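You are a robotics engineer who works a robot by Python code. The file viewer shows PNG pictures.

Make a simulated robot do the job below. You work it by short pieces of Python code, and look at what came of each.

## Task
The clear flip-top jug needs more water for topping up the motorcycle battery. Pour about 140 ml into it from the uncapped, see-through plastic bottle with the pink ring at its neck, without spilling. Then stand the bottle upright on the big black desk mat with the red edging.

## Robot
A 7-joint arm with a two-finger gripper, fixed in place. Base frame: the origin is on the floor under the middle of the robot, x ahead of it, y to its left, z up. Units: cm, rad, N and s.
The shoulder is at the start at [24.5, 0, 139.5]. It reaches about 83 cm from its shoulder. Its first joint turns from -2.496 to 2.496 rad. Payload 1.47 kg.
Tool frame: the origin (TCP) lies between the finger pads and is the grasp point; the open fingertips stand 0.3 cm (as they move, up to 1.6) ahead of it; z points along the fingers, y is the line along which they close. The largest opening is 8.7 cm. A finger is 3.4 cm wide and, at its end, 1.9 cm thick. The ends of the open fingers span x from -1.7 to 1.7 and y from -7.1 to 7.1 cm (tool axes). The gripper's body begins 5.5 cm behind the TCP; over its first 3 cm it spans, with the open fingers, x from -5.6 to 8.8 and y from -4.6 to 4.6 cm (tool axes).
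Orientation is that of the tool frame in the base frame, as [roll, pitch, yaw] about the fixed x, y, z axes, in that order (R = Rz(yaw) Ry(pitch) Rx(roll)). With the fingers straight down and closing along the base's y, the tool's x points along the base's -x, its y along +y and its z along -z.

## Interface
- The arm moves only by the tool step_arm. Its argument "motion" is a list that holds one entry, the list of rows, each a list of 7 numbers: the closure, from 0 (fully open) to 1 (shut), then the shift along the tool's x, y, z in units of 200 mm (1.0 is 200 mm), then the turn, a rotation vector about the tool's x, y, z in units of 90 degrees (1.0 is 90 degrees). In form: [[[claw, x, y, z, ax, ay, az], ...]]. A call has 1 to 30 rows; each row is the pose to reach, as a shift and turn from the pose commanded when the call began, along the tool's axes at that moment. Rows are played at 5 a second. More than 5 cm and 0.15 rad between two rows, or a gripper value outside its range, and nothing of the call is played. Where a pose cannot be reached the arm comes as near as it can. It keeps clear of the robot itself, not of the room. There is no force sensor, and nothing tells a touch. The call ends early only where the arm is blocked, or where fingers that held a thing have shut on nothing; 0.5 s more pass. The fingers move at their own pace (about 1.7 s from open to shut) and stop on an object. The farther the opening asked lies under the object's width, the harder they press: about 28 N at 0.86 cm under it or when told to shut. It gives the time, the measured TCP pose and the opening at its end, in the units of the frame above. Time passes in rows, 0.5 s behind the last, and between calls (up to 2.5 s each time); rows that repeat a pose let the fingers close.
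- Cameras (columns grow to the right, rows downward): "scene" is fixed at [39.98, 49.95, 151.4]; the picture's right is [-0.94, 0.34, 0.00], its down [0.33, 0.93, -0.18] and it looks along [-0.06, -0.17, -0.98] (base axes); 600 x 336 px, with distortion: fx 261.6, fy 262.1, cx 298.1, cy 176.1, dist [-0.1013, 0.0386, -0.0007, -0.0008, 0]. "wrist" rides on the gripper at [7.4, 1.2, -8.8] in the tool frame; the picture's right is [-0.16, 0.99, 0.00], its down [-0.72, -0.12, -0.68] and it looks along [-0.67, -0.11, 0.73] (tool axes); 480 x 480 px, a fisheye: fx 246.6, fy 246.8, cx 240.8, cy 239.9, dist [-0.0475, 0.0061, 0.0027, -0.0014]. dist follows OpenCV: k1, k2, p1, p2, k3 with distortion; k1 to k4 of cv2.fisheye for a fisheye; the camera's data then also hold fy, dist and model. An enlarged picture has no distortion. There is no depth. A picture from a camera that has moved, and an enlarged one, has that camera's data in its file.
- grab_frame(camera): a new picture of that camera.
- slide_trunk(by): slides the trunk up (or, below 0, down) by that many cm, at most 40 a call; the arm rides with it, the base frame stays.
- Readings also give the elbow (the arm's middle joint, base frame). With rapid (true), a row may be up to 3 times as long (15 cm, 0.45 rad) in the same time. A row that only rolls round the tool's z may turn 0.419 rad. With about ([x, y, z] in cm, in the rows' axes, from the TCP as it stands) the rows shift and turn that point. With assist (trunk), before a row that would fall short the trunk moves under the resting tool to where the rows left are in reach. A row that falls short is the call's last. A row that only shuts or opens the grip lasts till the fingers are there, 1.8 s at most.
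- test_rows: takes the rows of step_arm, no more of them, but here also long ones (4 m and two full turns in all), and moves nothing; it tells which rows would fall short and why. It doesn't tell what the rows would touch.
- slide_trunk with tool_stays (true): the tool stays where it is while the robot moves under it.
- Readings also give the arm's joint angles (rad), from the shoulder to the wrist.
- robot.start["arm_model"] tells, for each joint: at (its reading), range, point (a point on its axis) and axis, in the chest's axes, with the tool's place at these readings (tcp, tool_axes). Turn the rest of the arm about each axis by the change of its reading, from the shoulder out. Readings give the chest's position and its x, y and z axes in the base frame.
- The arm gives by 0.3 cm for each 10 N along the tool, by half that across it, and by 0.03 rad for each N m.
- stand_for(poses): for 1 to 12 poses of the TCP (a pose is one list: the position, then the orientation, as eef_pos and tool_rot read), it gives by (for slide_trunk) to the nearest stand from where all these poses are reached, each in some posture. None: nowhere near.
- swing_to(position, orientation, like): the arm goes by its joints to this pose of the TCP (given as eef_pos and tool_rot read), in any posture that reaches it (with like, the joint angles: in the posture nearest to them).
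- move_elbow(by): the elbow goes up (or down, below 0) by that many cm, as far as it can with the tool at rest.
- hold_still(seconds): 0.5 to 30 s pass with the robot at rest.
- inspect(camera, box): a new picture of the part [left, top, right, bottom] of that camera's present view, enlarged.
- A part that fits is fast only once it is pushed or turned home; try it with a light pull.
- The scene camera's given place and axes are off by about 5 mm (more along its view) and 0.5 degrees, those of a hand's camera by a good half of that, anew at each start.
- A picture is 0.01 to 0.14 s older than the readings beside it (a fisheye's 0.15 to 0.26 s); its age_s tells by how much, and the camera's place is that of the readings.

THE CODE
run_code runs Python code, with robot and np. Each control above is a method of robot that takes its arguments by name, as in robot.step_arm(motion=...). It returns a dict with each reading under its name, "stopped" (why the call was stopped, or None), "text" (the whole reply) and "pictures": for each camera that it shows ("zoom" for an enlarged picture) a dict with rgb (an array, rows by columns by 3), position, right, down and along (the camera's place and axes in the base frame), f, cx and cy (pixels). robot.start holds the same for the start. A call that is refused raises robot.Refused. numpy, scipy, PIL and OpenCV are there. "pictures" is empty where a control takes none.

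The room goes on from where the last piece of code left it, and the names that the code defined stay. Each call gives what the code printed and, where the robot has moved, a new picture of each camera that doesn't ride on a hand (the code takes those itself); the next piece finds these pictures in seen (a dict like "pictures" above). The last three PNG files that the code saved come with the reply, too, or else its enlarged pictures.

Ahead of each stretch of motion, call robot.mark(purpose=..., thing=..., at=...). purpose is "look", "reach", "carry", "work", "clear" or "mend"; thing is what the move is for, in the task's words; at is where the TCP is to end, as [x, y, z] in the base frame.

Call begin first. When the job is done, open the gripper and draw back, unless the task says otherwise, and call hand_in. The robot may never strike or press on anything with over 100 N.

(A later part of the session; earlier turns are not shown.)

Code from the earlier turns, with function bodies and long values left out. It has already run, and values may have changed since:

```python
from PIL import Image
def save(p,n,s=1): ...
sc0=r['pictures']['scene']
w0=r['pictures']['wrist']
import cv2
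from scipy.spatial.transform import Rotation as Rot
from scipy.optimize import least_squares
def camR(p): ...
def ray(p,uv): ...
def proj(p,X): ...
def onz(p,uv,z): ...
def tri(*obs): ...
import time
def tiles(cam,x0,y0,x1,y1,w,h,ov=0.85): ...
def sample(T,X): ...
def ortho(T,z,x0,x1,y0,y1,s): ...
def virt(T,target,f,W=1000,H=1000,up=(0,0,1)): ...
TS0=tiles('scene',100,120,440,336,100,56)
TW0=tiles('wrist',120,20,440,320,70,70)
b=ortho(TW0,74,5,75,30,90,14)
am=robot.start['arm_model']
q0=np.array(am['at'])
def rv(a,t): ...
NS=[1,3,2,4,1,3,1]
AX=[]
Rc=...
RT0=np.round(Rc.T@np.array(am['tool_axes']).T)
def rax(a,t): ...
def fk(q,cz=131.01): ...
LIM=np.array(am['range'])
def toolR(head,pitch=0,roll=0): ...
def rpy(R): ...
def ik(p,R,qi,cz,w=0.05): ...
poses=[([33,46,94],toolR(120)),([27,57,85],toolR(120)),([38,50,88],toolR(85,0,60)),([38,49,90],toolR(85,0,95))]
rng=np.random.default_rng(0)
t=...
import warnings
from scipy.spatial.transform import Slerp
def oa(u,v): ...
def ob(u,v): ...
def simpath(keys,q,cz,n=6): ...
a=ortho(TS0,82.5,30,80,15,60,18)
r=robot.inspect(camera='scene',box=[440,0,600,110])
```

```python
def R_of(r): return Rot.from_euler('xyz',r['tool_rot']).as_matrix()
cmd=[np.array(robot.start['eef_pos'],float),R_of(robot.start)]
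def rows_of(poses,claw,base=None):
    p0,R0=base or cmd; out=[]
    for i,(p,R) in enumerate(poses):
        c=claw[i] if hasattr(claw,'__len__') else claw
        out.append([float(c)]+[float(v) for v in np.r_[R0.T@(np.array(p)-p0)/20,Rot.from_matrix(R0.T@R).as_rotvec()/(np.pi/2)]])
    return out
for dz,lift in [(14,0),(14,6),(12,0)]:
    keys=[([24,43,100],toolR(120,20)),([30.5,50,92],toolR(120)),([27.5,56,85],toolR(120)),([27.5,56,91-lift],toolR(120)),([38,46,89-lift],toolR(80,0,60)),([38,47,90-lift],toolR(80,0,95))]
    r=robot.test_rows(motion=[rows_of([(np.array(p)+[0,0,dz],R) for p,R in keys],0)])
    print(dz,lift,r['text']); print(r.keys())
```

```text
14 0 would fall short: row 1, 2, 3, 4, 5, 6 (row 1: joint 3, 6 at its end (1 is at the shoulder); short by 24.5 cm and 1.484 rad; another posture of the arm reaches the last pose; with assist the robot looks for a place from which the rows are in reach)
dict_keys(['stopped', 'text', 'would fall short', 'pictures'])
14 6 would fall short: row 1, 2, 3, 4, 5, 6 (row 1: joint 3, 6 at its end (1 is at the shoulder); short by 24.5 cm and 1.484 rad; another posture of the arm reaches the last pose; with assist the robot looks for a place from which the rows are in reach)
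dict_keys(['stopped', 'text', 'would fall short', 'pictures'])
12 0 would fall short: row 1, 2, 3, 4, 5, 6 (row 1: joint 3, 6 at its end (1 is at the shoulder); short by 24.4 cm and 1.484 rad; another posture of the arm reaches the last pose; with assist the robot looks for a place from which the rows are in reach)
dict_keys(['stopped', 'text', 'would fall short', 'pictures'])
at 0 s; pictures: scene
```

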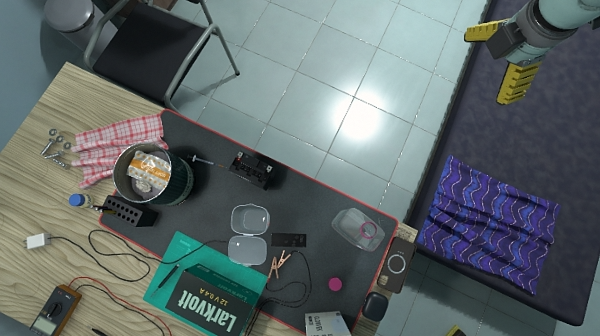

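```python
def dense(keys,dp=3,da=0.1):
    out=[]
    for (p0,R0),(p1,R1) in zip(keys[:-1],keys[1:]):
        p0=np.array(p0,float);p1=np.array(p1,float)
        n=int(max(1,np.ceil(np.linalg.norm(p1-p0)/dp),np.ceil(Rot.from_matrix(R0.T@R1).magnitude()/da)))
        sl=Slerp([0,1],Rot.from_matrix([R0,R1]))
        out+=[(p0*(1-t)+p1*t,sl(t).as_matrix()) for t in np.linspace(0,1,n+1)[1:]]
    return out
for cz in [119,117]:
  for qi in [[-0.5,0.1,-0.4,0.25,1,-0.4,1.3],[-1.0,0.15,-0.1,0.3,1.4,-0.4,1.3],[-1.4,0.15,0.2,0.3,1.9,-0.4,1.3]]:
    q1,e=ik(np.array([31,50,92.]),toolR(120),np.array(qi),cz); print(cz,q1,e)
    pre=[fk(q0+(q1-q0)*t)[:2] for t in np.linspace(0,1,13)[1:]]
    keys=[([27.5,56,85],toolR(120)),([27.5,56,90],toolR(120)),([36,48,90],toolR(85)),([38,46,89],toolR(80,0,60)),([38,47,90],toolR(80,0,80)),([38,47,90],toolR(80,0,95)),([38,47,91],toolR(80,0,105))]
    r=robot.test_rows(motion=[rows_of(pre+[(np.array(p)+[0,0,131-cz],R) for p,R in keys],0)]); print(r['text'])
    simpath([([31,50,92.],toolR(120))]+keys,q1,cz,3)
print(np.array([p for p,R in pre]))
```

```text
119 [-0.462  0.111 -0.382  0.275  0.864 -0.438  1.55 ] 0.00010556897354902162
every row is in reach
   [27.5 56.  85. ] [-1.093  0.311 -0.045 -0.003  1.958 -0.348  0.8  ] 0.0 [[34.0, 21.0, 97.0], [36.0, 28.0, 91.0], [38.0, 32.0, 88.0], [38.0, 36.0, 86.0]]
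   [27.5 56.  90. ] [-1.067  0.23  -0.07   0.177  1.589 -0.31   1.36 ] 0.0 [[32.0, 18.0, 94.0], [35.0, 27.0, 92.0], [37.0, 31.0, 91.0], [38.0, 36.0, 90.0]]
   [36 48 90] [-1.071  0.035 -0.119  0.405  1.01  -0.15   1.925] 0.0 [[25.0, 9.0, 89.0], [29.0, 17.0, 89.0], [32.0, 21.0, 89.0], [33.0, 25.0, 90.0]]
   [38 46 89] [-0.853 -0.002 -0.275  0.406  0.963 -0.19   2.687] 0.0 [[22.0, 9.0, 90.0], [27.0, 16.0, 89.0], [31.0, 20.0, 89.0], [33.0, 24.0, 89.0]]
   [38 47 90] [-0.789 -0.    -0.348  0.4    0.847 -0.208  3.002] 0.0 [[21.0, 10.0, 91.0], [27.0, 18.0, 90.0], [30.0, 21.0, 90.0], [33.0, 25.0, 90.0]]
   [38 47 90] [-0.551 -0.044 -0.516  0.377  0.689 -0.268  3.002] 0.0 [[20.0, 12.0, 94.0], [26.0, 19.0, 92.0], [30.0, 21.0, 91.0], [33.0, 25.0, 90.0]]
   [38 47 91] [-0.387 -0.088 -0.628  0.359  0.536 -0.305  3.002] 0.54 [[19.0, 14.0, 96.0], [26.0, 19.0, 93.0], [30.0, 22.0, 92.0], [33.0, 25.0, 91.0]]
119 [-0.904  0.145 -0.083  0.308  1.373 -0.379  1.683] 0.00010082443902233862
every row is in reach
   [27.5 56.  85. ] [-1.145  0.305 -0.017  0.008  1.974 -0.349  0.83 ] 0.0 [[33.0, 21.0, 96.0], [36.0, 28.0, 91.0], [38.0, 32.0, 88.0], [38.0, 36.0, 86.0]]
   [27.5 56.  90. ] [-1.222  0.23   0.026  0.179  1.738 -0.308  1.363] 0.0 [[32.0, 18.0, 94.0], [36.0, 27.0, 92.0], [37.0, 31.0, 91.0], [38.0, 36.0, 90.0]]
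   [36 48 90] [-1.172  0.039 -0.032  0.406  1.033 -0.118  2.071] 0.0 [[27.0, 8.0, 89.0], [30.0, 16.0, 88.0], [32.0, 21.0, 89.0], [34.0, 25.0, 90.0]]
   [38 46 89] [-0.944  0.006 -0.202  0.41   1.007 -0.162  2.797] 0.0 [[23.0, 8.0, 89.0], [28.0, 16.0, 88.0], [31.0, 19.0, 89.0], [33.0, 24.0, 89.0]]
   [38 47 90] [-0.789 -0.    -0.348  0.4    0.847 -0.208  3.002] 0.0 [[21.0, 10.0, 91.0], [27.0, 18.0, 90.0], [30.0, 21.0, 90.0], [33.0, 25.0, 90.0]]
   [38 47 90] [-0.551 -0.044 -0.516  0.377  0.689 -0.268  3.002] 0.0 [[20.0, 12.0, 94.0], [26.0, 19.0, 92.0], [30.0, 21.0, 91.0], [33.0, 25.0, 90.0]]
   [38 47 91] [-0.387 -0.088 -0.628  0.359  0.536 -0.305  3.002] 0.54 [[19.0, 14.0, 96.0], [26.0, 19.0, 93.0], [30.0, 22.0, 92.0], [33.0, 25.0, 91.0]]
119 [-1.322  0.145  0.218  0.288  1.927 -0.315  1.634] 0.0001015704459979678
every row is in reach
   [27.5 56.  85. ] [-1.259  0.302  0.044  0.012  2.034 -0.357  0.853] 0.0 [[33.0, 21.0, 96.0], [36.0, 28.0, 91.0], [38.0, 32.0, 88.0], [38.0, 36.0, 86.0]]
   [27.5 56.  90. ] [-1.428  0.231  0.151  0.165  1.952 -0.307  1.332] 0.0 [[32.0, 18.0, 94.0], [36.0, 27.0, 92.0], [37.0, 31.0, 91.0], [38.0, 36.0, 90.0]]
   [36 48 90] [-1.682  0.008  0.378  0.378  2.22   0.053  1.679] 0.0 [[34.0, 7.0, 92.0], [35.0, 16.0, 90.0], [34.0, 20.0, 90.0], [34.0, 25.0, 90.0]]
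   [38 46 89] [-1.474  0.006  0.239  0.404  2.589  0.039  2.075] 0.0 [[32.0, 5.0, 90.0], [33.0, 14.0, 88.0], [34.0, 19.0, 89.0], [34.0, 23.0, 89.0]]
   [38 47 90] [-1.482  0.019  0.243  0.405  2.791  0.049  2.23 ] 0.0 [[32.0, 6.0, 90.0], [33.0, 15.0, 89.0], [34.0, 20.0, 90.0], [34.0, 24.0, 90.0]]
   [38 47 90] [-1.469  0.02   0.233  0.405  2.862  0.047  2.4  ] 0.0 [[32.0, 6.0, 90.0], [33.0, 15.0, 89.0], [34.0, 20.0, 90.0], [34.0, 24.0, 90.0]]
   [38 47 91] [-1.487  0.017  0.265  0.417  2.862  0.064  2.637] 0.0 [[32.0, 6.0, 90.0], [34.0, 15.0, 90.0], [34.0, 20.0, 90.0], [34.0, 24.0, 91.0]]
117 [-0.485  0.107 -0.399  0.303  0.808 -0.451  1.634] 0.00016166451343632964
every row is in reach
   [27.5 56.  85. ] [-0.868  0.27  -0.172  0.069  1.665 -0.313  1.01 ] 0.0 [[34.0, 19.0, 94.0], [36.0, 27.0, 89.0], [38.0, 31.0, 87.0], [38.0, 36.0, 86.0]]
   [27.5 56.  90. ] [-0.732  0.218 -0.281  0.175  1.219 -0.315  1.421] 0.0 [[32.0, 18.0, 93.0], [35.0, 27.0, 91.0], [37.0, 31.0, 91.0], [38.0, 36.0, 90.0]]
   [36 48 90] [-0.844  0.01  -0.351  0.419  0.736 -0.238  1.739] 0.0 [[21.0, 11.0, 89.0], [27.0, 18.0, 89.0], [30.0, 21.0, 89.0], [33.0, 25.0, 90.0]]
   [38 46 89] [-0.64  -0.044 -0.502  0.413  0.656 -0.276  2.498] 0.0 [[19.0, 12.0, 92.0], [26.0, 18.0, 90.0], [30.0, 20.0, 89.0], [33.0, 24.0, 89.0]]
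   [38 47 90] [-0.587 -0.047 -0.567  0.401  0.554 -0.282  2.797] 0.0 [[19.0, 13.0, 93.0], [26.0, 19.0, 91.0], [30.0, 21.0, 91.0], [33.0, 25.0, 90.0]]
   [38 47 90] [-0.538 -0.059 -0.602  0.395  0.515 -0.293  3.   ] 0.0 [[19.0, 13.0, 94.0], [26.0, 19.0, 92.0], [30.0, 21.0, 91.0], [33.0, 25.0, 90.0]]
   [38 47 91] [-0.436 -0.079 -0.628  0.365  0.568 -0.296  3.002] 1.75 [[19.0, 14.0, 94.0], [25.0, 19.0, 92.0], [29.0, 22.0, 90.0], [32.0, 25.0, 90.0]]
117 [-0.914  0.144 -0.081  0.333  1.331 -0.383  1.788] 0.00014946278902358695
every row is in reach
   [27.5 56.  85. ] [-1.025  0.26  -0.087  0.097  1.736 -0.319  1.08 ] 0.0 [[33.0, 19.0, 93.0], [36.0, 27.0, 89.0], [37.0, 31.0, 87.0], [38.0, 36.0, 86.0]]
   [27.5 56.  90. ] [-1.058  0.22  -0.081  0.213  1.482 -0.311  1.506] 0.0 [[32.0, 18.0, 92.0], [35.0, 27.0, 91.0], [37.0, 31.0, 90.0], [38.0, 36.0, 90.0]]
   [36 48 90] [-1.059  0.033 -0.149  0.43   0.827 -0.175  2.068] 0.0 [[25.0, 9.0, 87.0], [29.0, 17.0, 88.0], [31.0, 21.0, 89.0], [33.0, 25.0, 90.0]]
   [38 46 89] [-0.842 -0.009 -0.331  0.431  0.785 -0.218  2.771] 0.0 [[21.0, 10.0, 89.0], [27.0, 17.0, 88.0], [30.0, 20.0, 89.0], [33.0, 24.0, 89.0]]
   [38 47 90] [-0.742 -0.014 -0.443  0.419  0.659 -0.245  3.002] 0.0 [[20.0, 11.0, 91.0], [26.0, 18.0, 90.0], [30.0, 21.0, 90.0], [33.0, 25.0, 90.0]]
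   [38 47 90] [-0.54  -0.059 -0.601  0.395  0.517 -0.292  3.002] 0.0 [[19.0, 13.0, 94.0], [26.0, 19.0, 92.0], [30.0, 21.0, 91.0], [33.0, 25.0, 90.0]]
   [38 47 91] [-0.436 -0.079 -0.628  0.365  0.568 -0.296  3.002] 1.75 [[19.0, 14.0, 94.0], [25.0, 19.0, 92.0], [29.0, 22.0, 90.0], [32.0, 25.0, 90.0]]
117 [-1.333  0.143  0.243  0.311  1.91  -0.307  1.742] 0.00015725746878227412
every row is in reach
   [27.5 56.  85. ] [-1.31   0.257  0.074  0.102  1.958 -0.328  1.103] 0.0 [[32.0, 19.0, 93.0], [36.0, 27.0, 89.0], [37.0, 31.0, 87.0], [38.0, 36.0, 86.0]]
   [27.5 56.  90. ] [-1.421  0.221  0.156  0.202  1.875 -0.297  1.477] 0.0 [[32.0, 18.0, 92.0], [36.0, 27.0, 91.0], [37.0, 31.0, 90.0], [38.0, 36.0, 90.0]]
   [36 48 90] [-1.233  0.039  0.024  0.431  0.799 -0.12   2.426] 0.0 [[28.0, 8.0, 87.0], [31.0, 16.0, 87.0], [33.0, 21.0, 89.0], [34.0, 25.0, 90.0]]
   [38 46 89] [-0.982  0.007 -0.199  0.438  0.828 -0.172  3.002] 0.0 [[23.0, 8.0, 87.0], [28.0, 16.0, 87.0], [31.0, 20.0, 88.0], [33.0, 24.0, 89.0]]
   [38 47 90] [-0.742 -0.014 -0.443  0.419  0.659 -0.245  3.002] 0.0 [[20.0, 11.0, 91.0], [26.0, 18.0, 90.0], [30.0, 21.0, 90.0], [33.0, 25.0, 90.0]]
   [38 47 90] [-0.54  -0.059 -0.601  0.395  0.517 -0.292  3.002] 0.0 [[19.0, 13.0, 94.0], [26.0, 19.0, 92.0], [30.0, 21.0, 91.0], [33.0, 25.0, 90.0]]
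   [38 47 91] [-0.436 -0.079 -0.628  0.365  0.568 -0.296  3.002] 1.75 [[19.0, 14.0, 94.0], [25.0, 19.0, 92.0], [29.0, 22.0, 90.0], [32.0, 25.0, 90.0]]
[[ -2.665  37.916 111.807]
 [ -3.706  39.93  112.293]
 [ -3.615  42.509 112.896]
 [ -2.287  45.407 113.31 ]
 [  0.246  48.295 113.325]
 [  3.821  50.828 112.857]
 [  8.183  52.715 111.947]
 [ 13.016  53.766 110.726]
 [ 17.992  53.918 109.372]
 [ 22.806  53.228 108.06 ]
 [ 27.204  51.852 106.919]
 [ 31.     50.    106.01 ]]
at 0 s; pictures: scene
```

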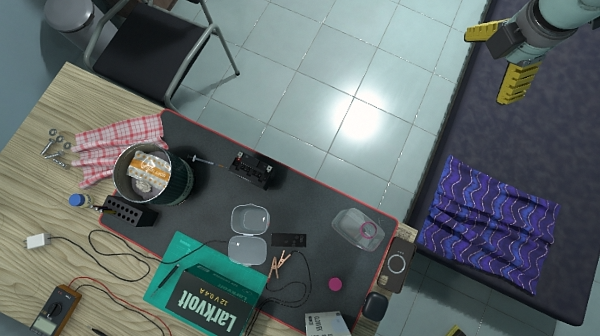

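```python
q1,e=ik(np.array([31,49.5,93.]),toolR(120),np.array([-1.0,0.15,-0.1,0.3,1.4,-0.4,1.3]),118); print(q1,e)
Rw=R_of(robot.start).T@camR(w0); pw=R_of(robot.start).T@(w0['position']-robot.start['eef_pos']); print(pw,Rw)
def wcam(p,R):
    C=R@Rw; d=dict(w0); d.update(position=p+R@pw,right=C[:,0],down=C[:,1],along=C[:,2]); return d
im=cv2.resize(w0['rgb'],None,fx=2,fy=2)
for i,t in enumerate(np.linspace(0,1,11)):
    p,R,_=fk(q0+(q1-q0)*t); c=wcam(p,R); print(i,p,c['position'],R[:,2])
    for A,B,col in [([27,57,74],[27,57,97],(255,0,255)),([51,45,74],[51,45,86],(255,0,0))]:
        a,b=(proj(c,[A,B])*2).astype(int); cv2.line(im,tuple(map(int,a)),tuple(map(int,b)),col,2); cv2.putText(im,str(i),tuple(map(int,a)),0,0.6,(255,255,255),2)
Image.fromarray(im).save('a.png')
```

```text
[-0.911  0.137 -0.079  0.342  1.331 -0.387  1.801] 0.00015941403443185803
[ 7.488  1.199 -8.713] [[-0.161 -0.723 -0.672]
 [ 0.987 -0.118 -0.109]
 [-0.    -0.681  0.733]]
0 [ -0.73   36.569 111.783] [ -8.219  37.767 120.496] [ 0.  0. -1.]
1 [ -1.853  38.3   111.651] [ -6.936  40.231 121.842] [-0.248 -0.066 -0.966]
2 [ -1.978  40.705 112.018] [ -4.375  43.09  123.063] [-0.476 -0.076 -0.876]
3 [ -0.865  43.589 112.523] [ -0.555  45.965 123.823] [-0.664 -0.027 -0.747]
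4 [  1.572  46.615 112.847] [  4.34   48.438 123.913] [-0.797  0.072 -0.6  ]
5 [  5.243  49.379 112.763] [  9.996  50.133 123.264] [-0.868  0.207 -0.452]
6 [  9.906  51.492 112.163] [ 16.02   50.784 121.937] [-0.877  0.361 -0.317]
7 [ 15.211  52.654 111.057] [ 22.004  50.267 120.09 ] [-0.833  0.515 -0.202]
8 [ 20.75   52.697 109.553] [ 27.573  48.607 117.928] [-0.746  0.657 -0.112]
9 [ 26.127  51.606 107.812] [ 32.435  45.956 115.669] [-0.63   0.775 -0.046]
10 [ 31.    49.5  106.01] [ 36.395  42.554 113.498] [-0.5    0.866  0.   ]
at 0 s; pictures: a.png
```

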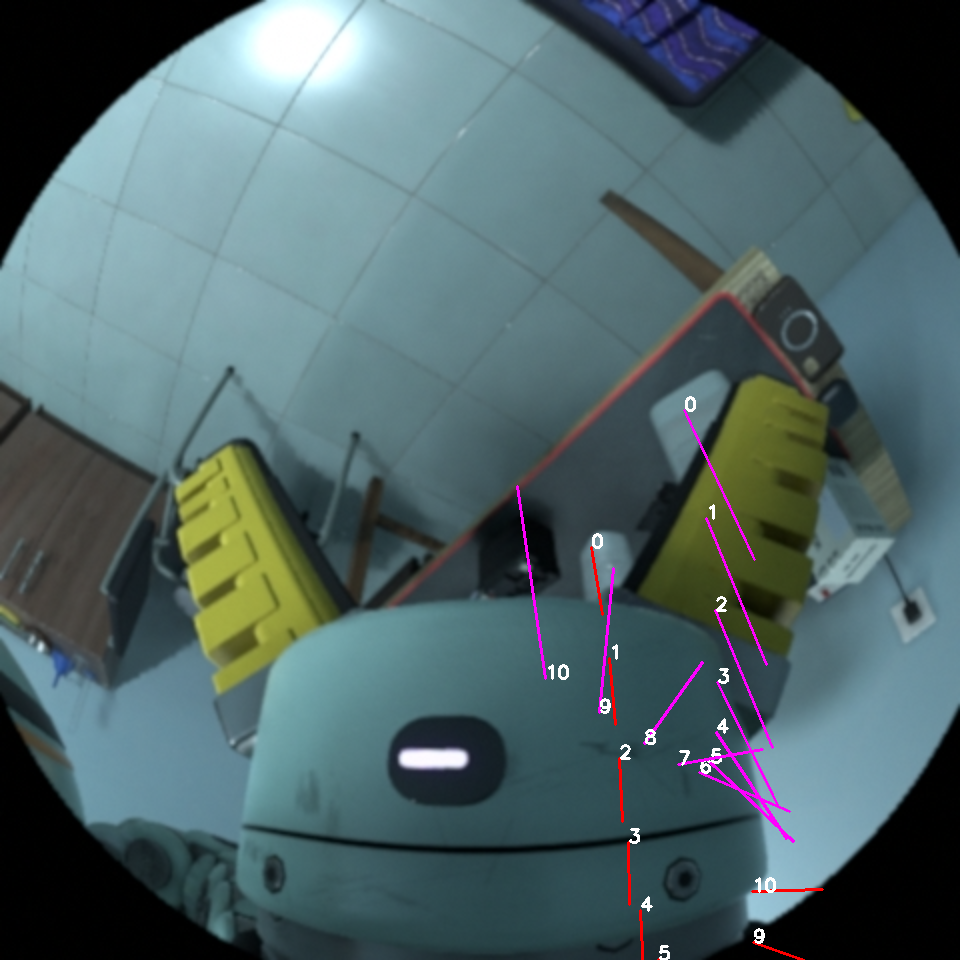

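```python
robot.mark(purpose='reach',thing='see-through plastic bottle with the pink ring',at=[31,49.5,106])
e_=rpy(toolR(120)); assert np.allclose(Rot.from_euler('xyz',e_).as_matrix(),toolR(120),atol=1e-5)
r1=robot.swing_to(position=[31,49.5,106],orientation=[float(v) for v in e_],like=[float(v) for v in q1]); print(r1['text'])
w1=robot.grab_frame(camera='wrist')['pictures']['wrist']; save(w1,'w1.png',2)
TW1=tiles('wrist',100,100,460,470,70,70); print(len(TW1))
Image.fromarray(ortho(TW1,74,5,75,30,90,14)).save('b.png')
```

```text
time: 3.5
eef_pos: [30.98, 49.5, 105.98]
tool_rot: [1.79, -1.567, -2.834]
width: 8.68
joint angles: [-1.194, 0.14, 0.148, 0.332, 1.721, -0.328, 1.791]
elbow: [36.61, 16.14, 103.11]
trunk travel left (down, up): [-68.5, 55.5]
chest position: [0.03, -0.06, 131.06]
chest axes: [[1.0, 0.0, 0.0], [0.0, 1.0, 0.0], [0.0, 0.0, 1.0]]
42
at 3 s; pictures: scene, w1.png, b.png
```

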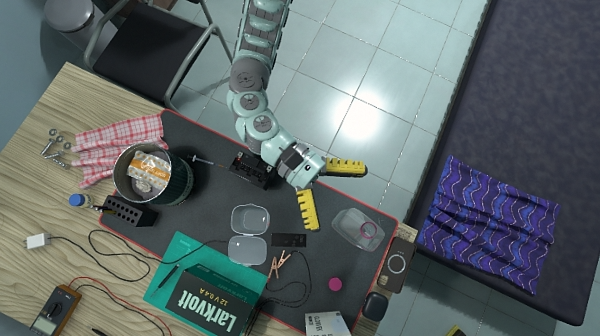

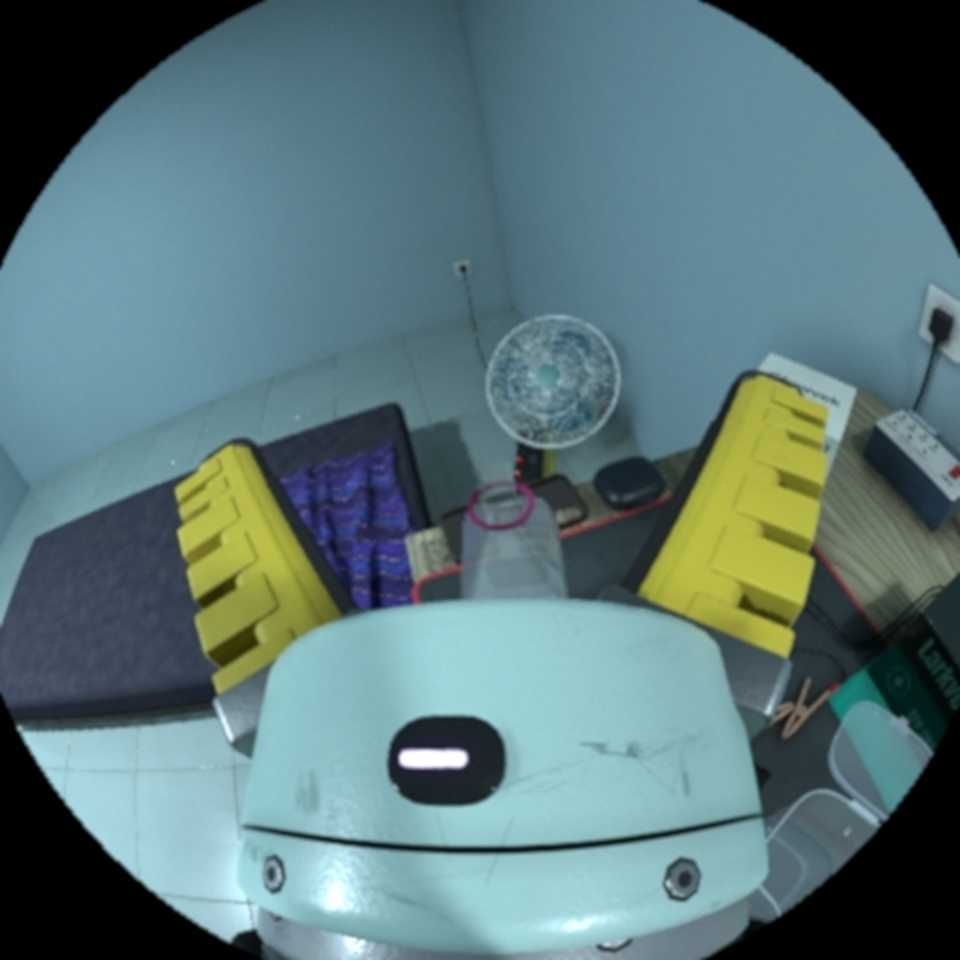

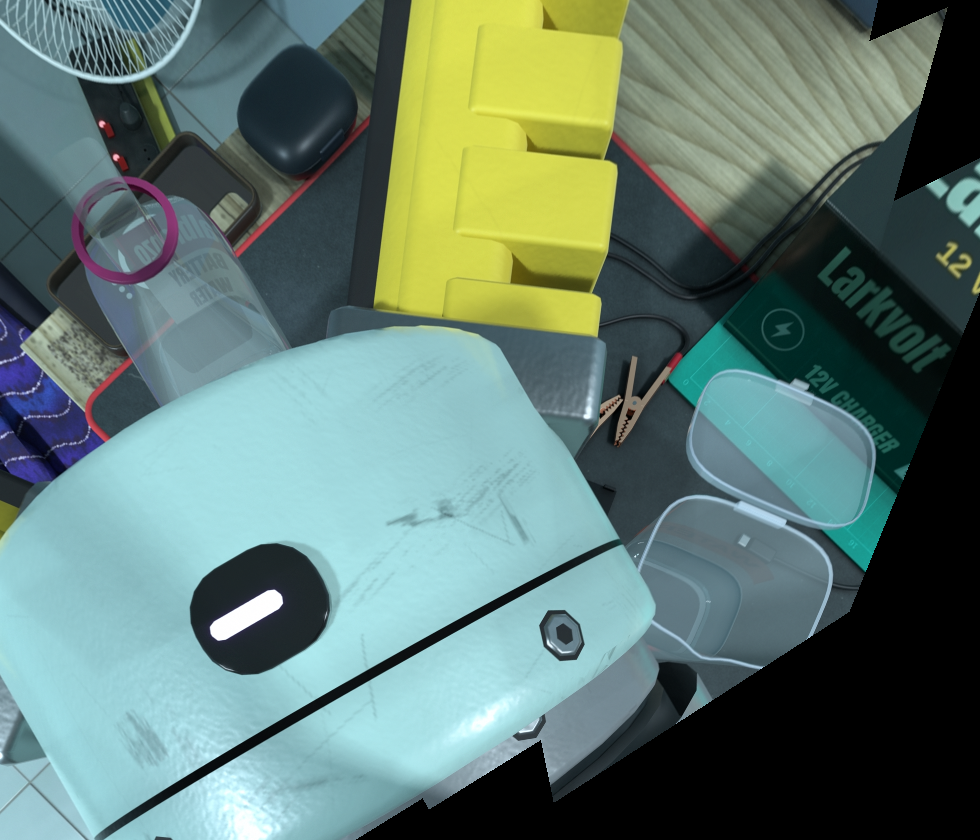

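```python
def o1(u,v): return proj(w1,[5+u/14,90-v/14,74])
print('ring',tri((sc0,oa(228,433)),(w1,o1(126,231))))
print('hinge',tri((sc0,oa(699,581)),(w1,o1(761,515))))
print('desk corner',tri((sc0,oa(34,356)),(w1,o1(24,345))),tri((w0,ob(23,345)),(w1,o1(24,345))))
TS1=tiles('scene',230,90,400,250,100,56)
v=virt(TW1,[26.5,57.5,92],1800); save(v,'a.png')
v=virt(TW1,[51,47,83],1800); save(v,'b.png')
Image.fromarray(ortho(TS1,106,20,50,15,60,22)).save('c.png')
```

```text
ring (array([26.405, 56.494, 95.562]), [0.09, 0.09])
hinge (array([52.041, 49.182, 87.196]), [0.54, 0.54])
desk corner (array([ 8.276, 64.179, 76.048]), [0.02, 0.02]) (array([ 6.666, 65.399, 73.936]), [0.0, 0.0])
at 3 s; pictures: a.png, b.png, c.png
```

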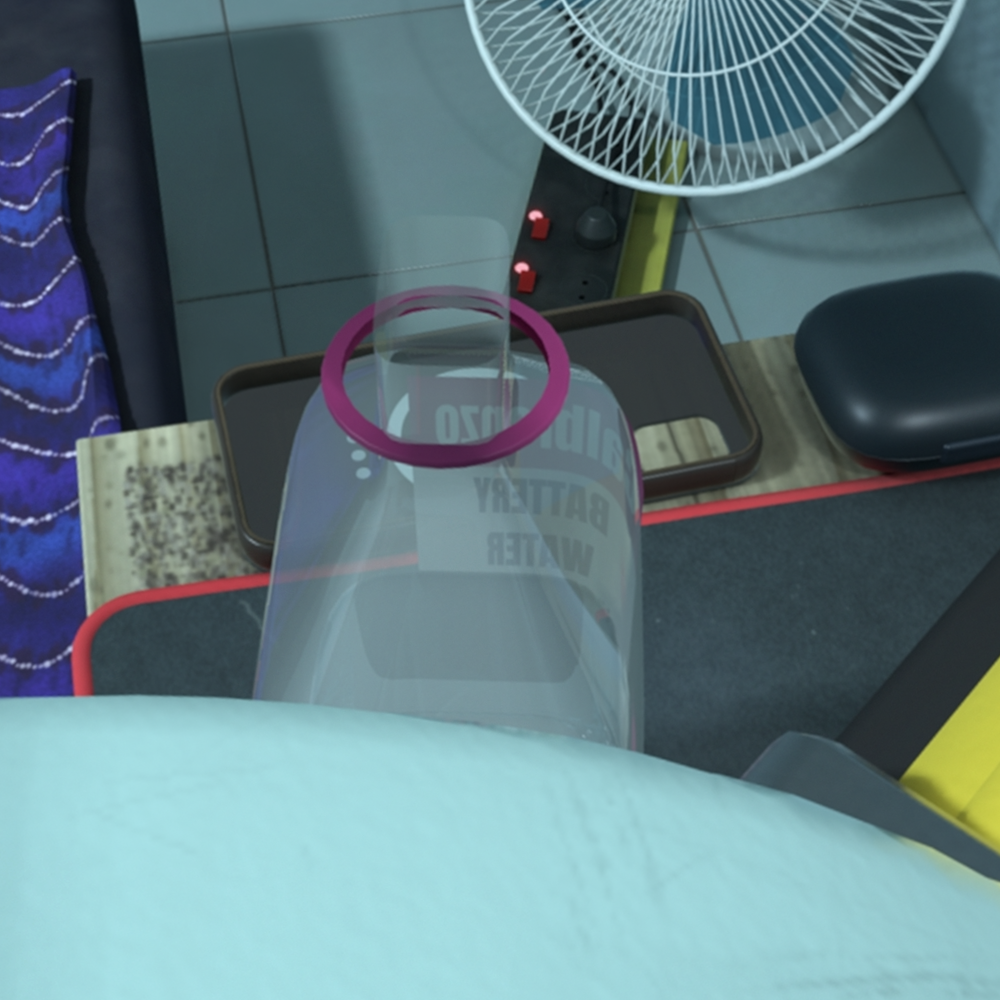

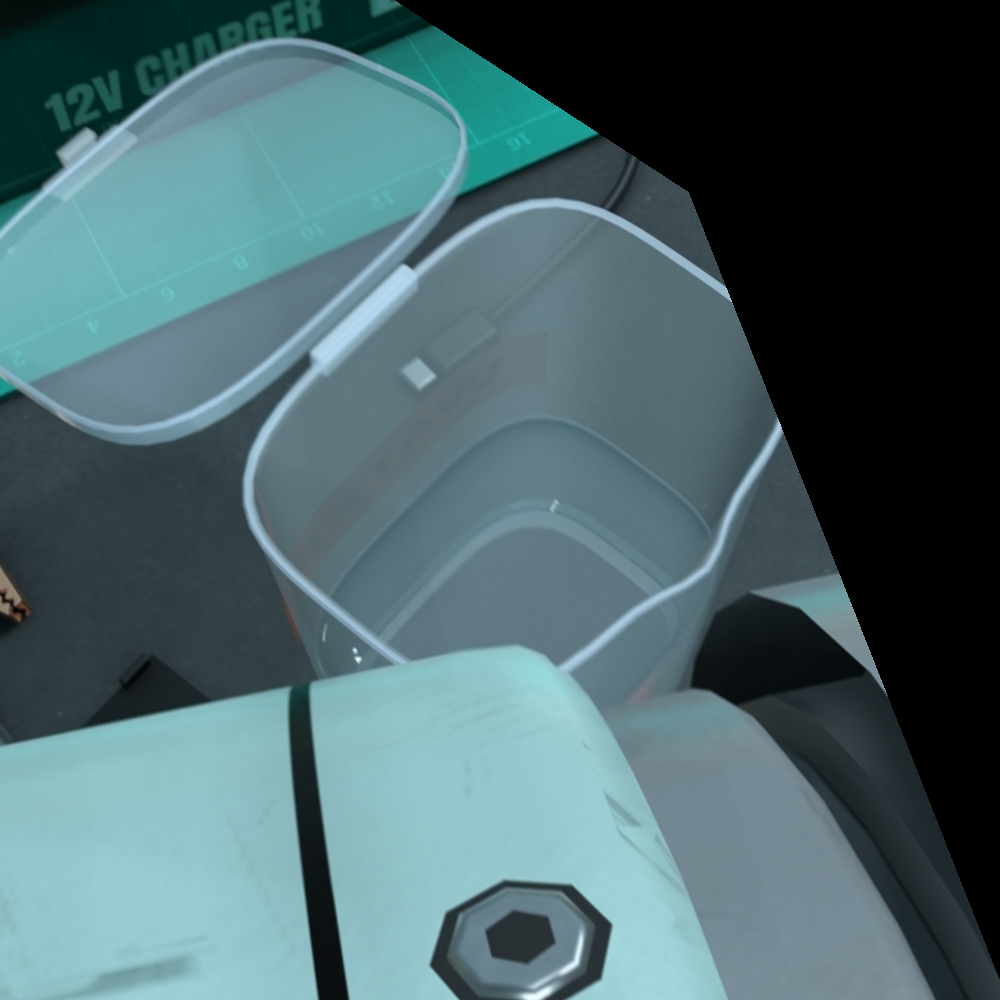

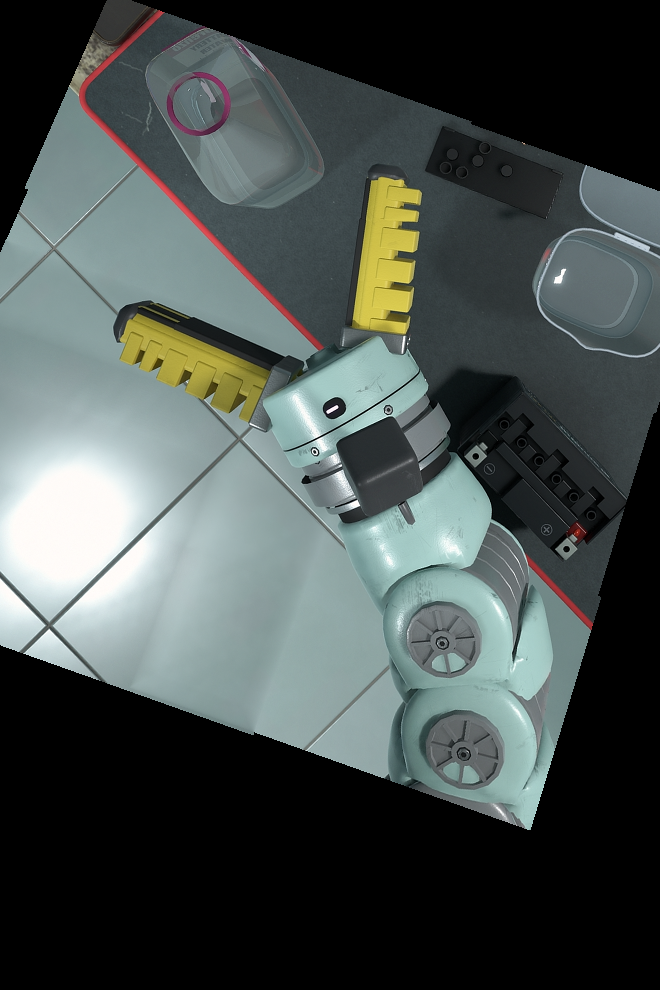

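```python
robot.mark(purpose='reach',thing='see-through plastic bottle with the pink ring',at=[31,49.5,93.5])
r2=robot.slide_trunk(by=-12.5); print(r2['text'])
w2=robot.grab_frame(camera='wrist')['pictures']['wrist']; save(w2,'w2.png',2)
TW2=tiles('wrist',150,60,478,420,70,70); print(len(TW2))
Image.fromarray(ortho(TW2,74,5,75,30,90,14)).save('b.png')
v2=virt(TW2,[26.5,56.5,89],1000,800,1200); save(v2,'a.png')
```

```text
time: 6.0
eef_pos: [30.86, 49.58, 93.46]
tool_rot: [1.906, -1.568, -2.95]
width: 8.68
joint angles: [-1.196, 0.14, 0.15, 0.333, 1.721, -0.328, 1.796]
elbow: [36.4, 15.97, 90.95]
trunk travel left (down, up): [-56.0, 68.0]
chest position: [0.04, -0.02, 118.48]
chest axes: [[1.0, 0.0, 0.0], [0.0, 1.0, 0.0], [0.0, 0.0, 1.0]]
36
at 6 s; pictures: scene, w2.png, b.png, a.png
```

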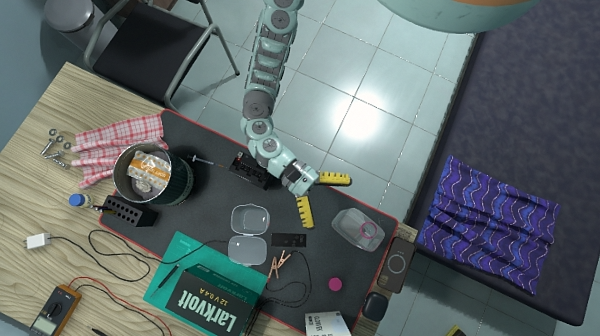

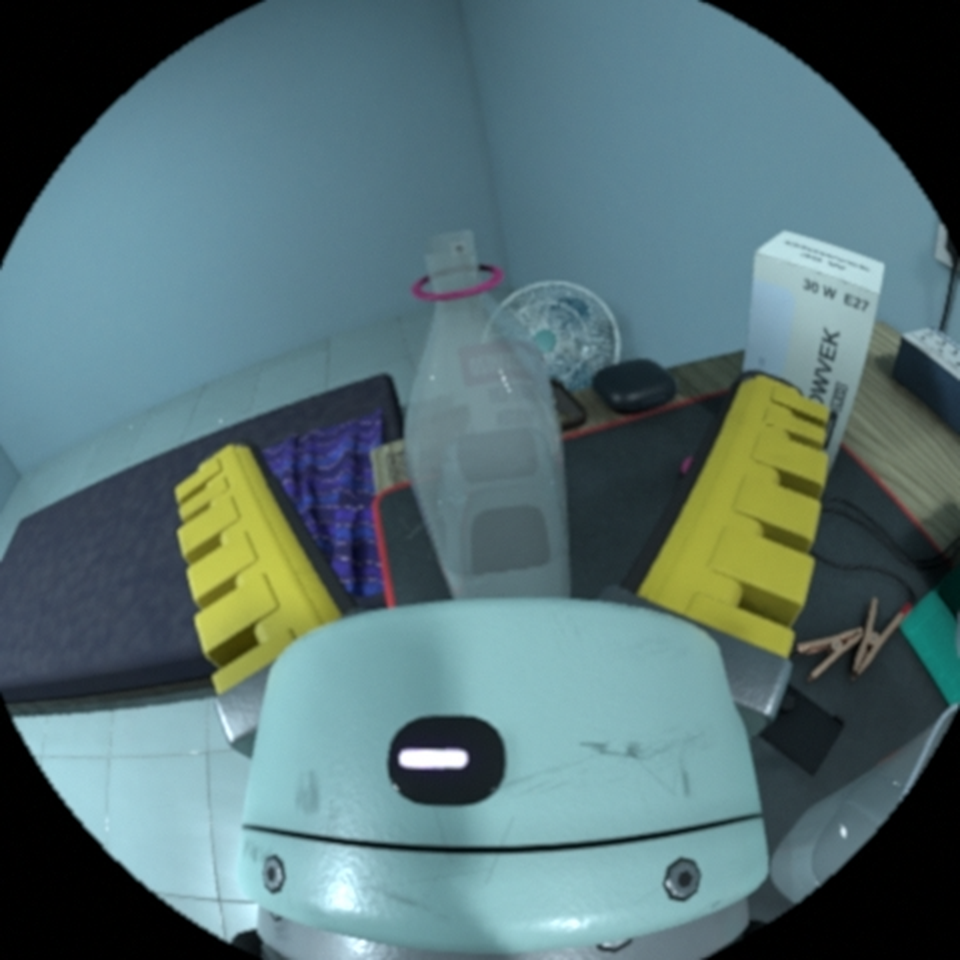

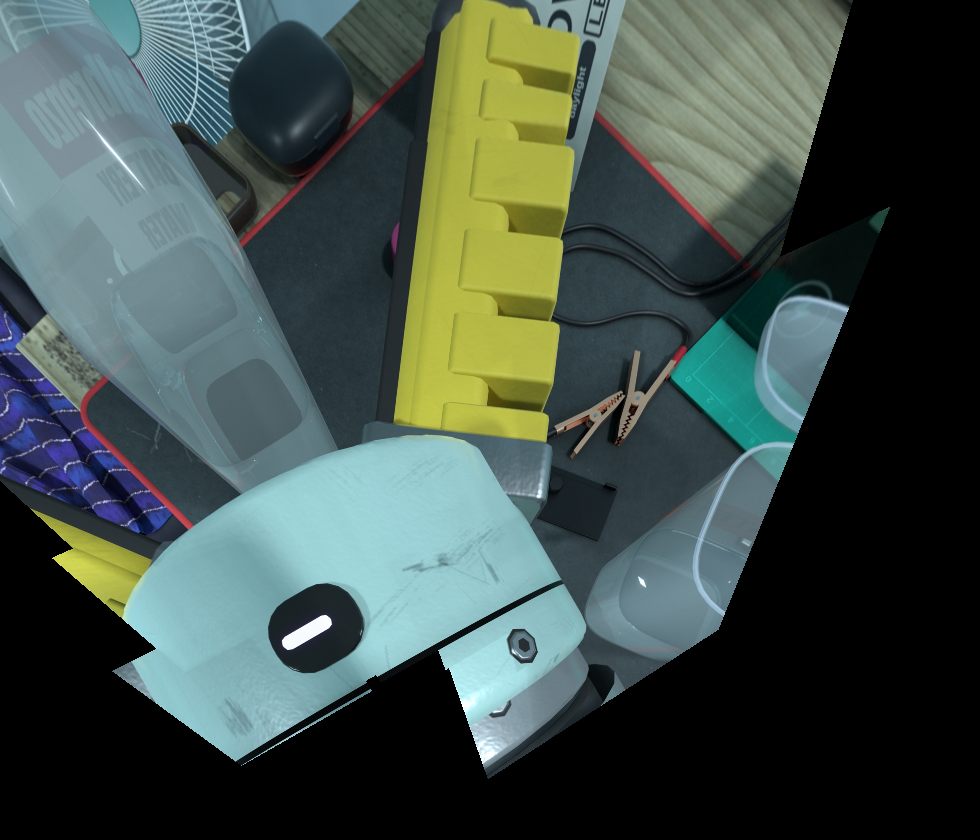

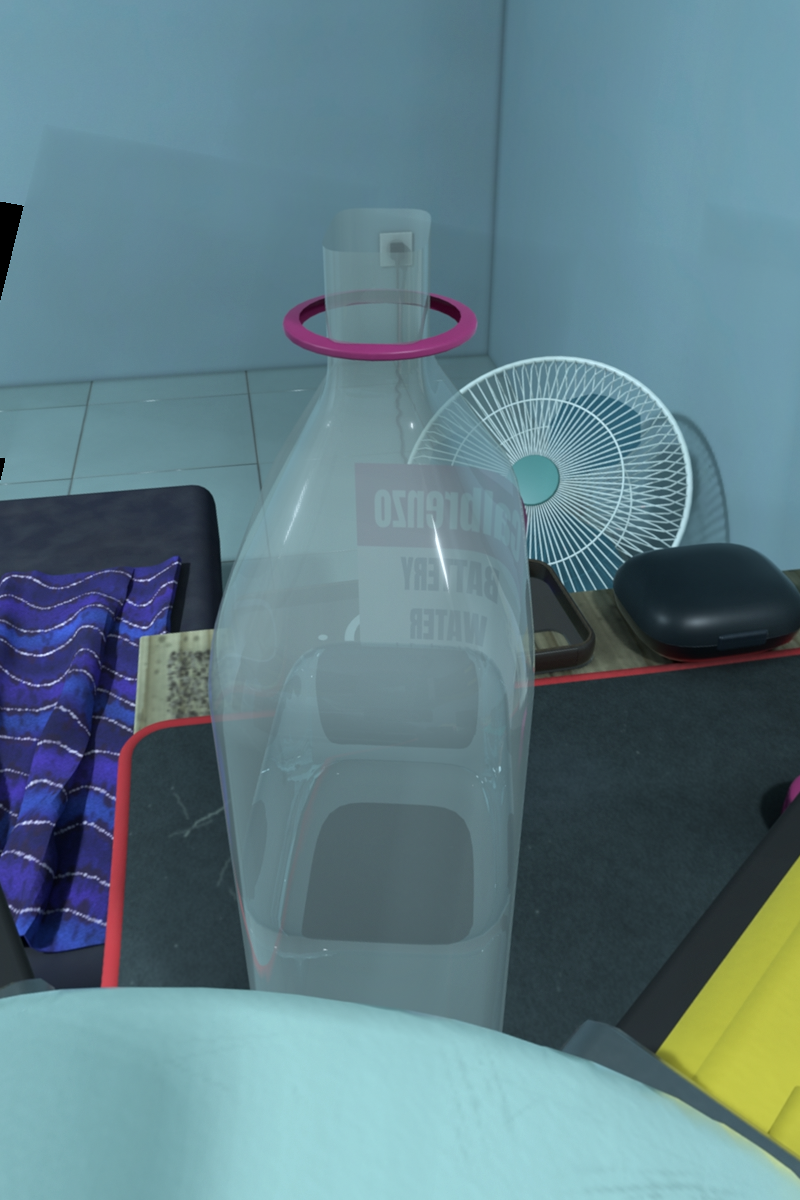

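```python
TS2=tiles('scene',230,120,400,250,100,56)
VT={'S':TS0,'W0':TW0,'W1':TW1,'W2':TW2}
def patch(T,c,h,s=30):
    near=[p for p in T if (np.array(c)-p['position'])@np.array(p['along'])>0 and np.all(np.abs(proj(p,c)-np.array(p['rgb'].shape[1::-1])/2)<np.array(p['rgb'].shape[1::-1])*1.1)]
    return ortho(near,c[2],c[0]-h,c[0]+h+1e-6,c[1]-h-1e-6,c[1]+h,s)
def prep(im):
    g=np.log(im.astype(np.float32)+25); return cv2.GaussianBlur(g,(0,0),1.5)-cv2.GaussianBlur(g,(0,0),8)
def match(Ta,Tb,c,h,sr=2.5,s=30):
    A=patch(Ta,c,h+0.5,s);B=patch(Tb,c,h+sr,s); k=int(0.5*s)
    m=cv2.matchTemplate(prep(B),prep(A)[k:-k,k:-k],cv2.TM_CCOEFF_NORMED); j,i=np.unravel_index(m.argmax(),m.shape)
    di=dj=0
    if 0<i<m.shape[1]-1 and 0<j<m.shape[0]-1:
        di=0.5*(m[j,i-1]-m[j,i+1])/(m[j,i-1]-2*m[j,i]+m[j,i+1]); dj=0.5*(m[j-1,i]-m[j+1,i])/(m[j-1,i]-2*m[j,i]+m[j+1,i])
    return np.array([c[0]+(i+di)/s-sr,c[1]-((j+dj)/s-sr),c[2]]),float(m.max())
F={'speck':([10.8,64.3,73.7],1.0,['W0','W1','W2'],73.7),
'matc':([12.9,59.6,74],1.0,['W0','W1','W2'],None),
'scr':([17.0,57.6,74],0.8,['W0','W2'],74),
'pring':([17.1,70.9,73.9],3.0,['W0'],None),
'trayc':([48.2,50.5,74.2],0.8,['W0','W2'],None),
'rivet':([50.8,59.6,74.6],1.0,['W1','W2'],None),
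'rivet2':([47.9,58.5,74.6],1.0,['W2'],None),
'green':([54.0,61.6,74.2],1.0,['W1','W2'],None),
'cable':([54.5,67.2,74.2],1.5,['W1','W2'],None),
'usb':([58.6,50,74.4],0.7,['W1'],None),
'term':([42.4,33.8,83],0.9,['W0'],None),
'hinge':([52.3,48.7,87.2],1.6,['W1'],None),
'ring':([26.5,56.5,95.6],2.0,['W1','W2'],None)}
OBS={}; rowsim=[]
for n,(c,h,vs,zz) in F.items():
    OBS[n]={'S':np.array(c,float)}; ims=[patch(TS0,c,2,30)]
    for v in vs:
        x,sc=match(TS0,VT[v],c,h,2.2); OBS[n][v]=x; print(n,v,x-c,round(sc,2)); ims.append(patch(VT[v],x,2,30))
    ims=[cv2.drawMarker(i[:120,:120].copy(),(60,60),(255,255,0),0,10) for i in ims]
    while len(ims)<4: ims.append(ims[0]*0)
    rowsim.append(np.vstack(ims))
Image.fromarray(np.hstack(rowsim)).save('a.png')
Image.fromarray(np.hstack([ortho(TS1,109,30,42,38,50,50),ortho(TS2,96.5,30,42,38,50,50)])).save('b.png')
```

```text
speck W0 [-0.449  1.3    0.   ] 0.97
speck W1 [-1.056  1.068  0.   ] 0.98
speck W2 [-1.462  1.153  0.   ] 0.87
matc W0 [-0.46   1.268  0.   ] 0.88
matc W1 [-0.944  1.017  0.   ] 0.83
matc W2 [-1.288  1.038  0.   ] 0.87
scr W0 [-0.38   1.278  0.   ] 0.97
scr W2 [-1.196  1.02   0.   ] 0.96
pring W0 [-0.484  1.398  0.   ] 0.88
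trayc W0 [-0.11  1.46  0.  ] 0.83
trayc W2 [-0.516  1.106  0.   ] 0.86
rivet W1 [-0.575  1.447  0.   ] 0.95
rivet W2 [-0.467  1.639  0.   ] 0.9
rivet2 W2 [-0.569  1.47   0.   ] 0.81
green W1 [-0.633  1.391  0.   ] 0.83
green W2 [-0.546  1.55   0.   ] 0.77
cable W1 [-0.725  1.368  0.   ] 0.67
cable W2 [-0.983  1.462  0.   ] 0.44
usb W1 [-0.567  1.277  0.   ] 0.94
term W0 [-0.212  1.408  0.   ] 0.71
hinge W1 [-0.633  1.026  0.   ] 0.75
ring W1 [-0.166  0.01   0.   ] 0.22
ring W2 [ 1.134 -1.412  0.   ] 0.2
at 6 s; pictures: a.png, b.png
```

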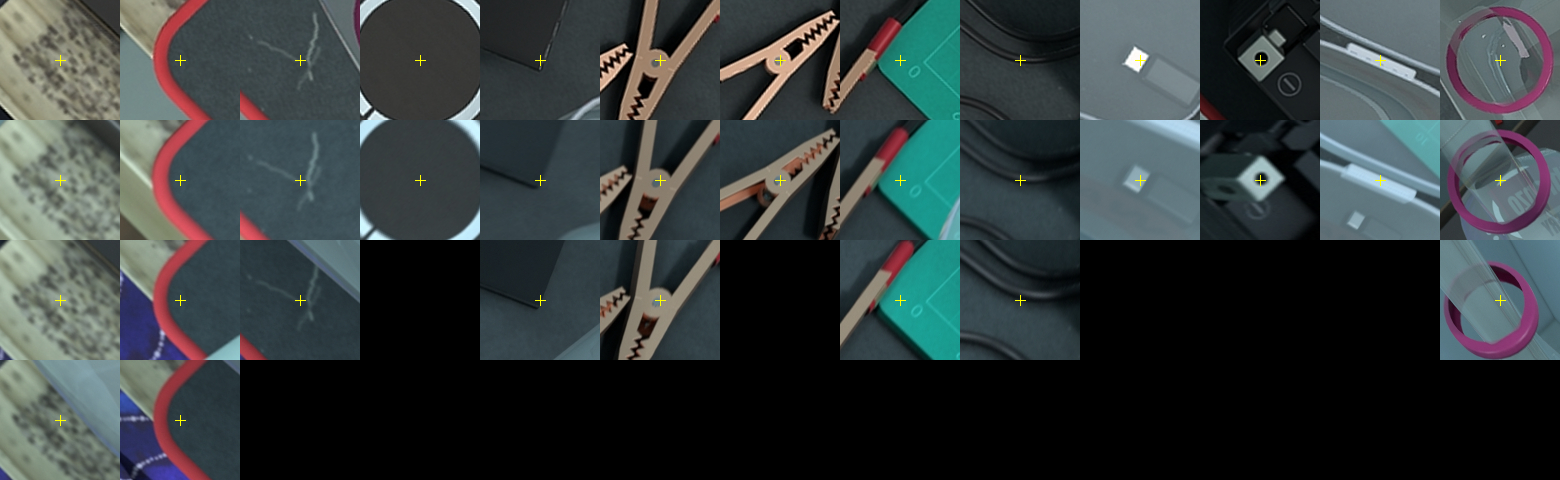

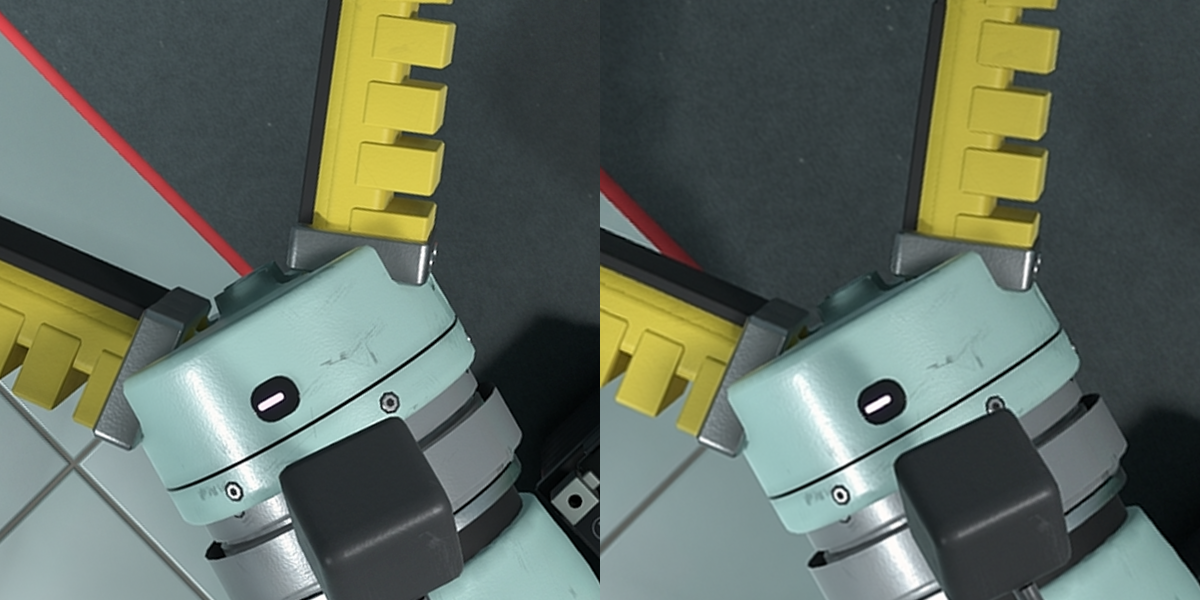

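```python
OBS['ring']['W1']=np.array([26.334,56.46,95.6]); OBS['ring']['W2']=onz(v2,(380,322),95.6)
ZK={}
for i,uv in enumerate([(741,176),(595,122),(679,297),(808,59),(945,120),(818,380),(1031,314),(1085,186),(968,456)]):
    c=onz(sc0,np.array(uv)/2.5,0); print(i,c,proj(w0,c)*2,proj(w1,c)*2,proj(w2,c)*2)
TSf=tiles('scene',380,30,480,150,100,56)+tiles('scene',290,10,390,110,100,56)
TW2f=tiles('wrist',20,340,130,440,70,70)
Image.fromarray(np.hstack([ortho(T,0,-50,70,-20,70,5) for T in [TSf+TS0,TW0,TW2f]])).save('a.png')
```

```text
0 [  8.817 -40.788   0.   ] [209.987 259.817] [ 277.248 1039.128] [ 249.806 1047.427]
1 [ 39.753 -69.281   0.   ] [178.389 372.079] [ 331.978 1146.583] [ 310.715 1159.627]
2 [ 34.308 -14.557   0.   ] [317.364 314.176] [ 422.438 1043.605] [ 406.023 1059.075]
3 [-20.402 -68.653   0.   ] [112.422 208.999] [ 157.124 1008.685] [ 127.1   1008.728]
4 [-48.266 -39.053   0.   ] [162.603  83.492] [138.447 891.507] [108.515 884.12 ]
5 [ 9.609 16.621  0.   ] [406.947 202.368] [398.199 903.616] [379.601 905.247]
6 [-46.887  18.423   0.   ] [369.488   0.422] [236.336 768.894] [210.532 754.468]
7 [-76.193  -9.326   0.   ] [242.908 -44.213] [136.94  770.903] [110.507 756.254]
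8 [-17.539  45.844   0.   ] [510.733  80.613] [370.914 753.918] [352.557 739.194]
at 6 s; pictures: a.png
```

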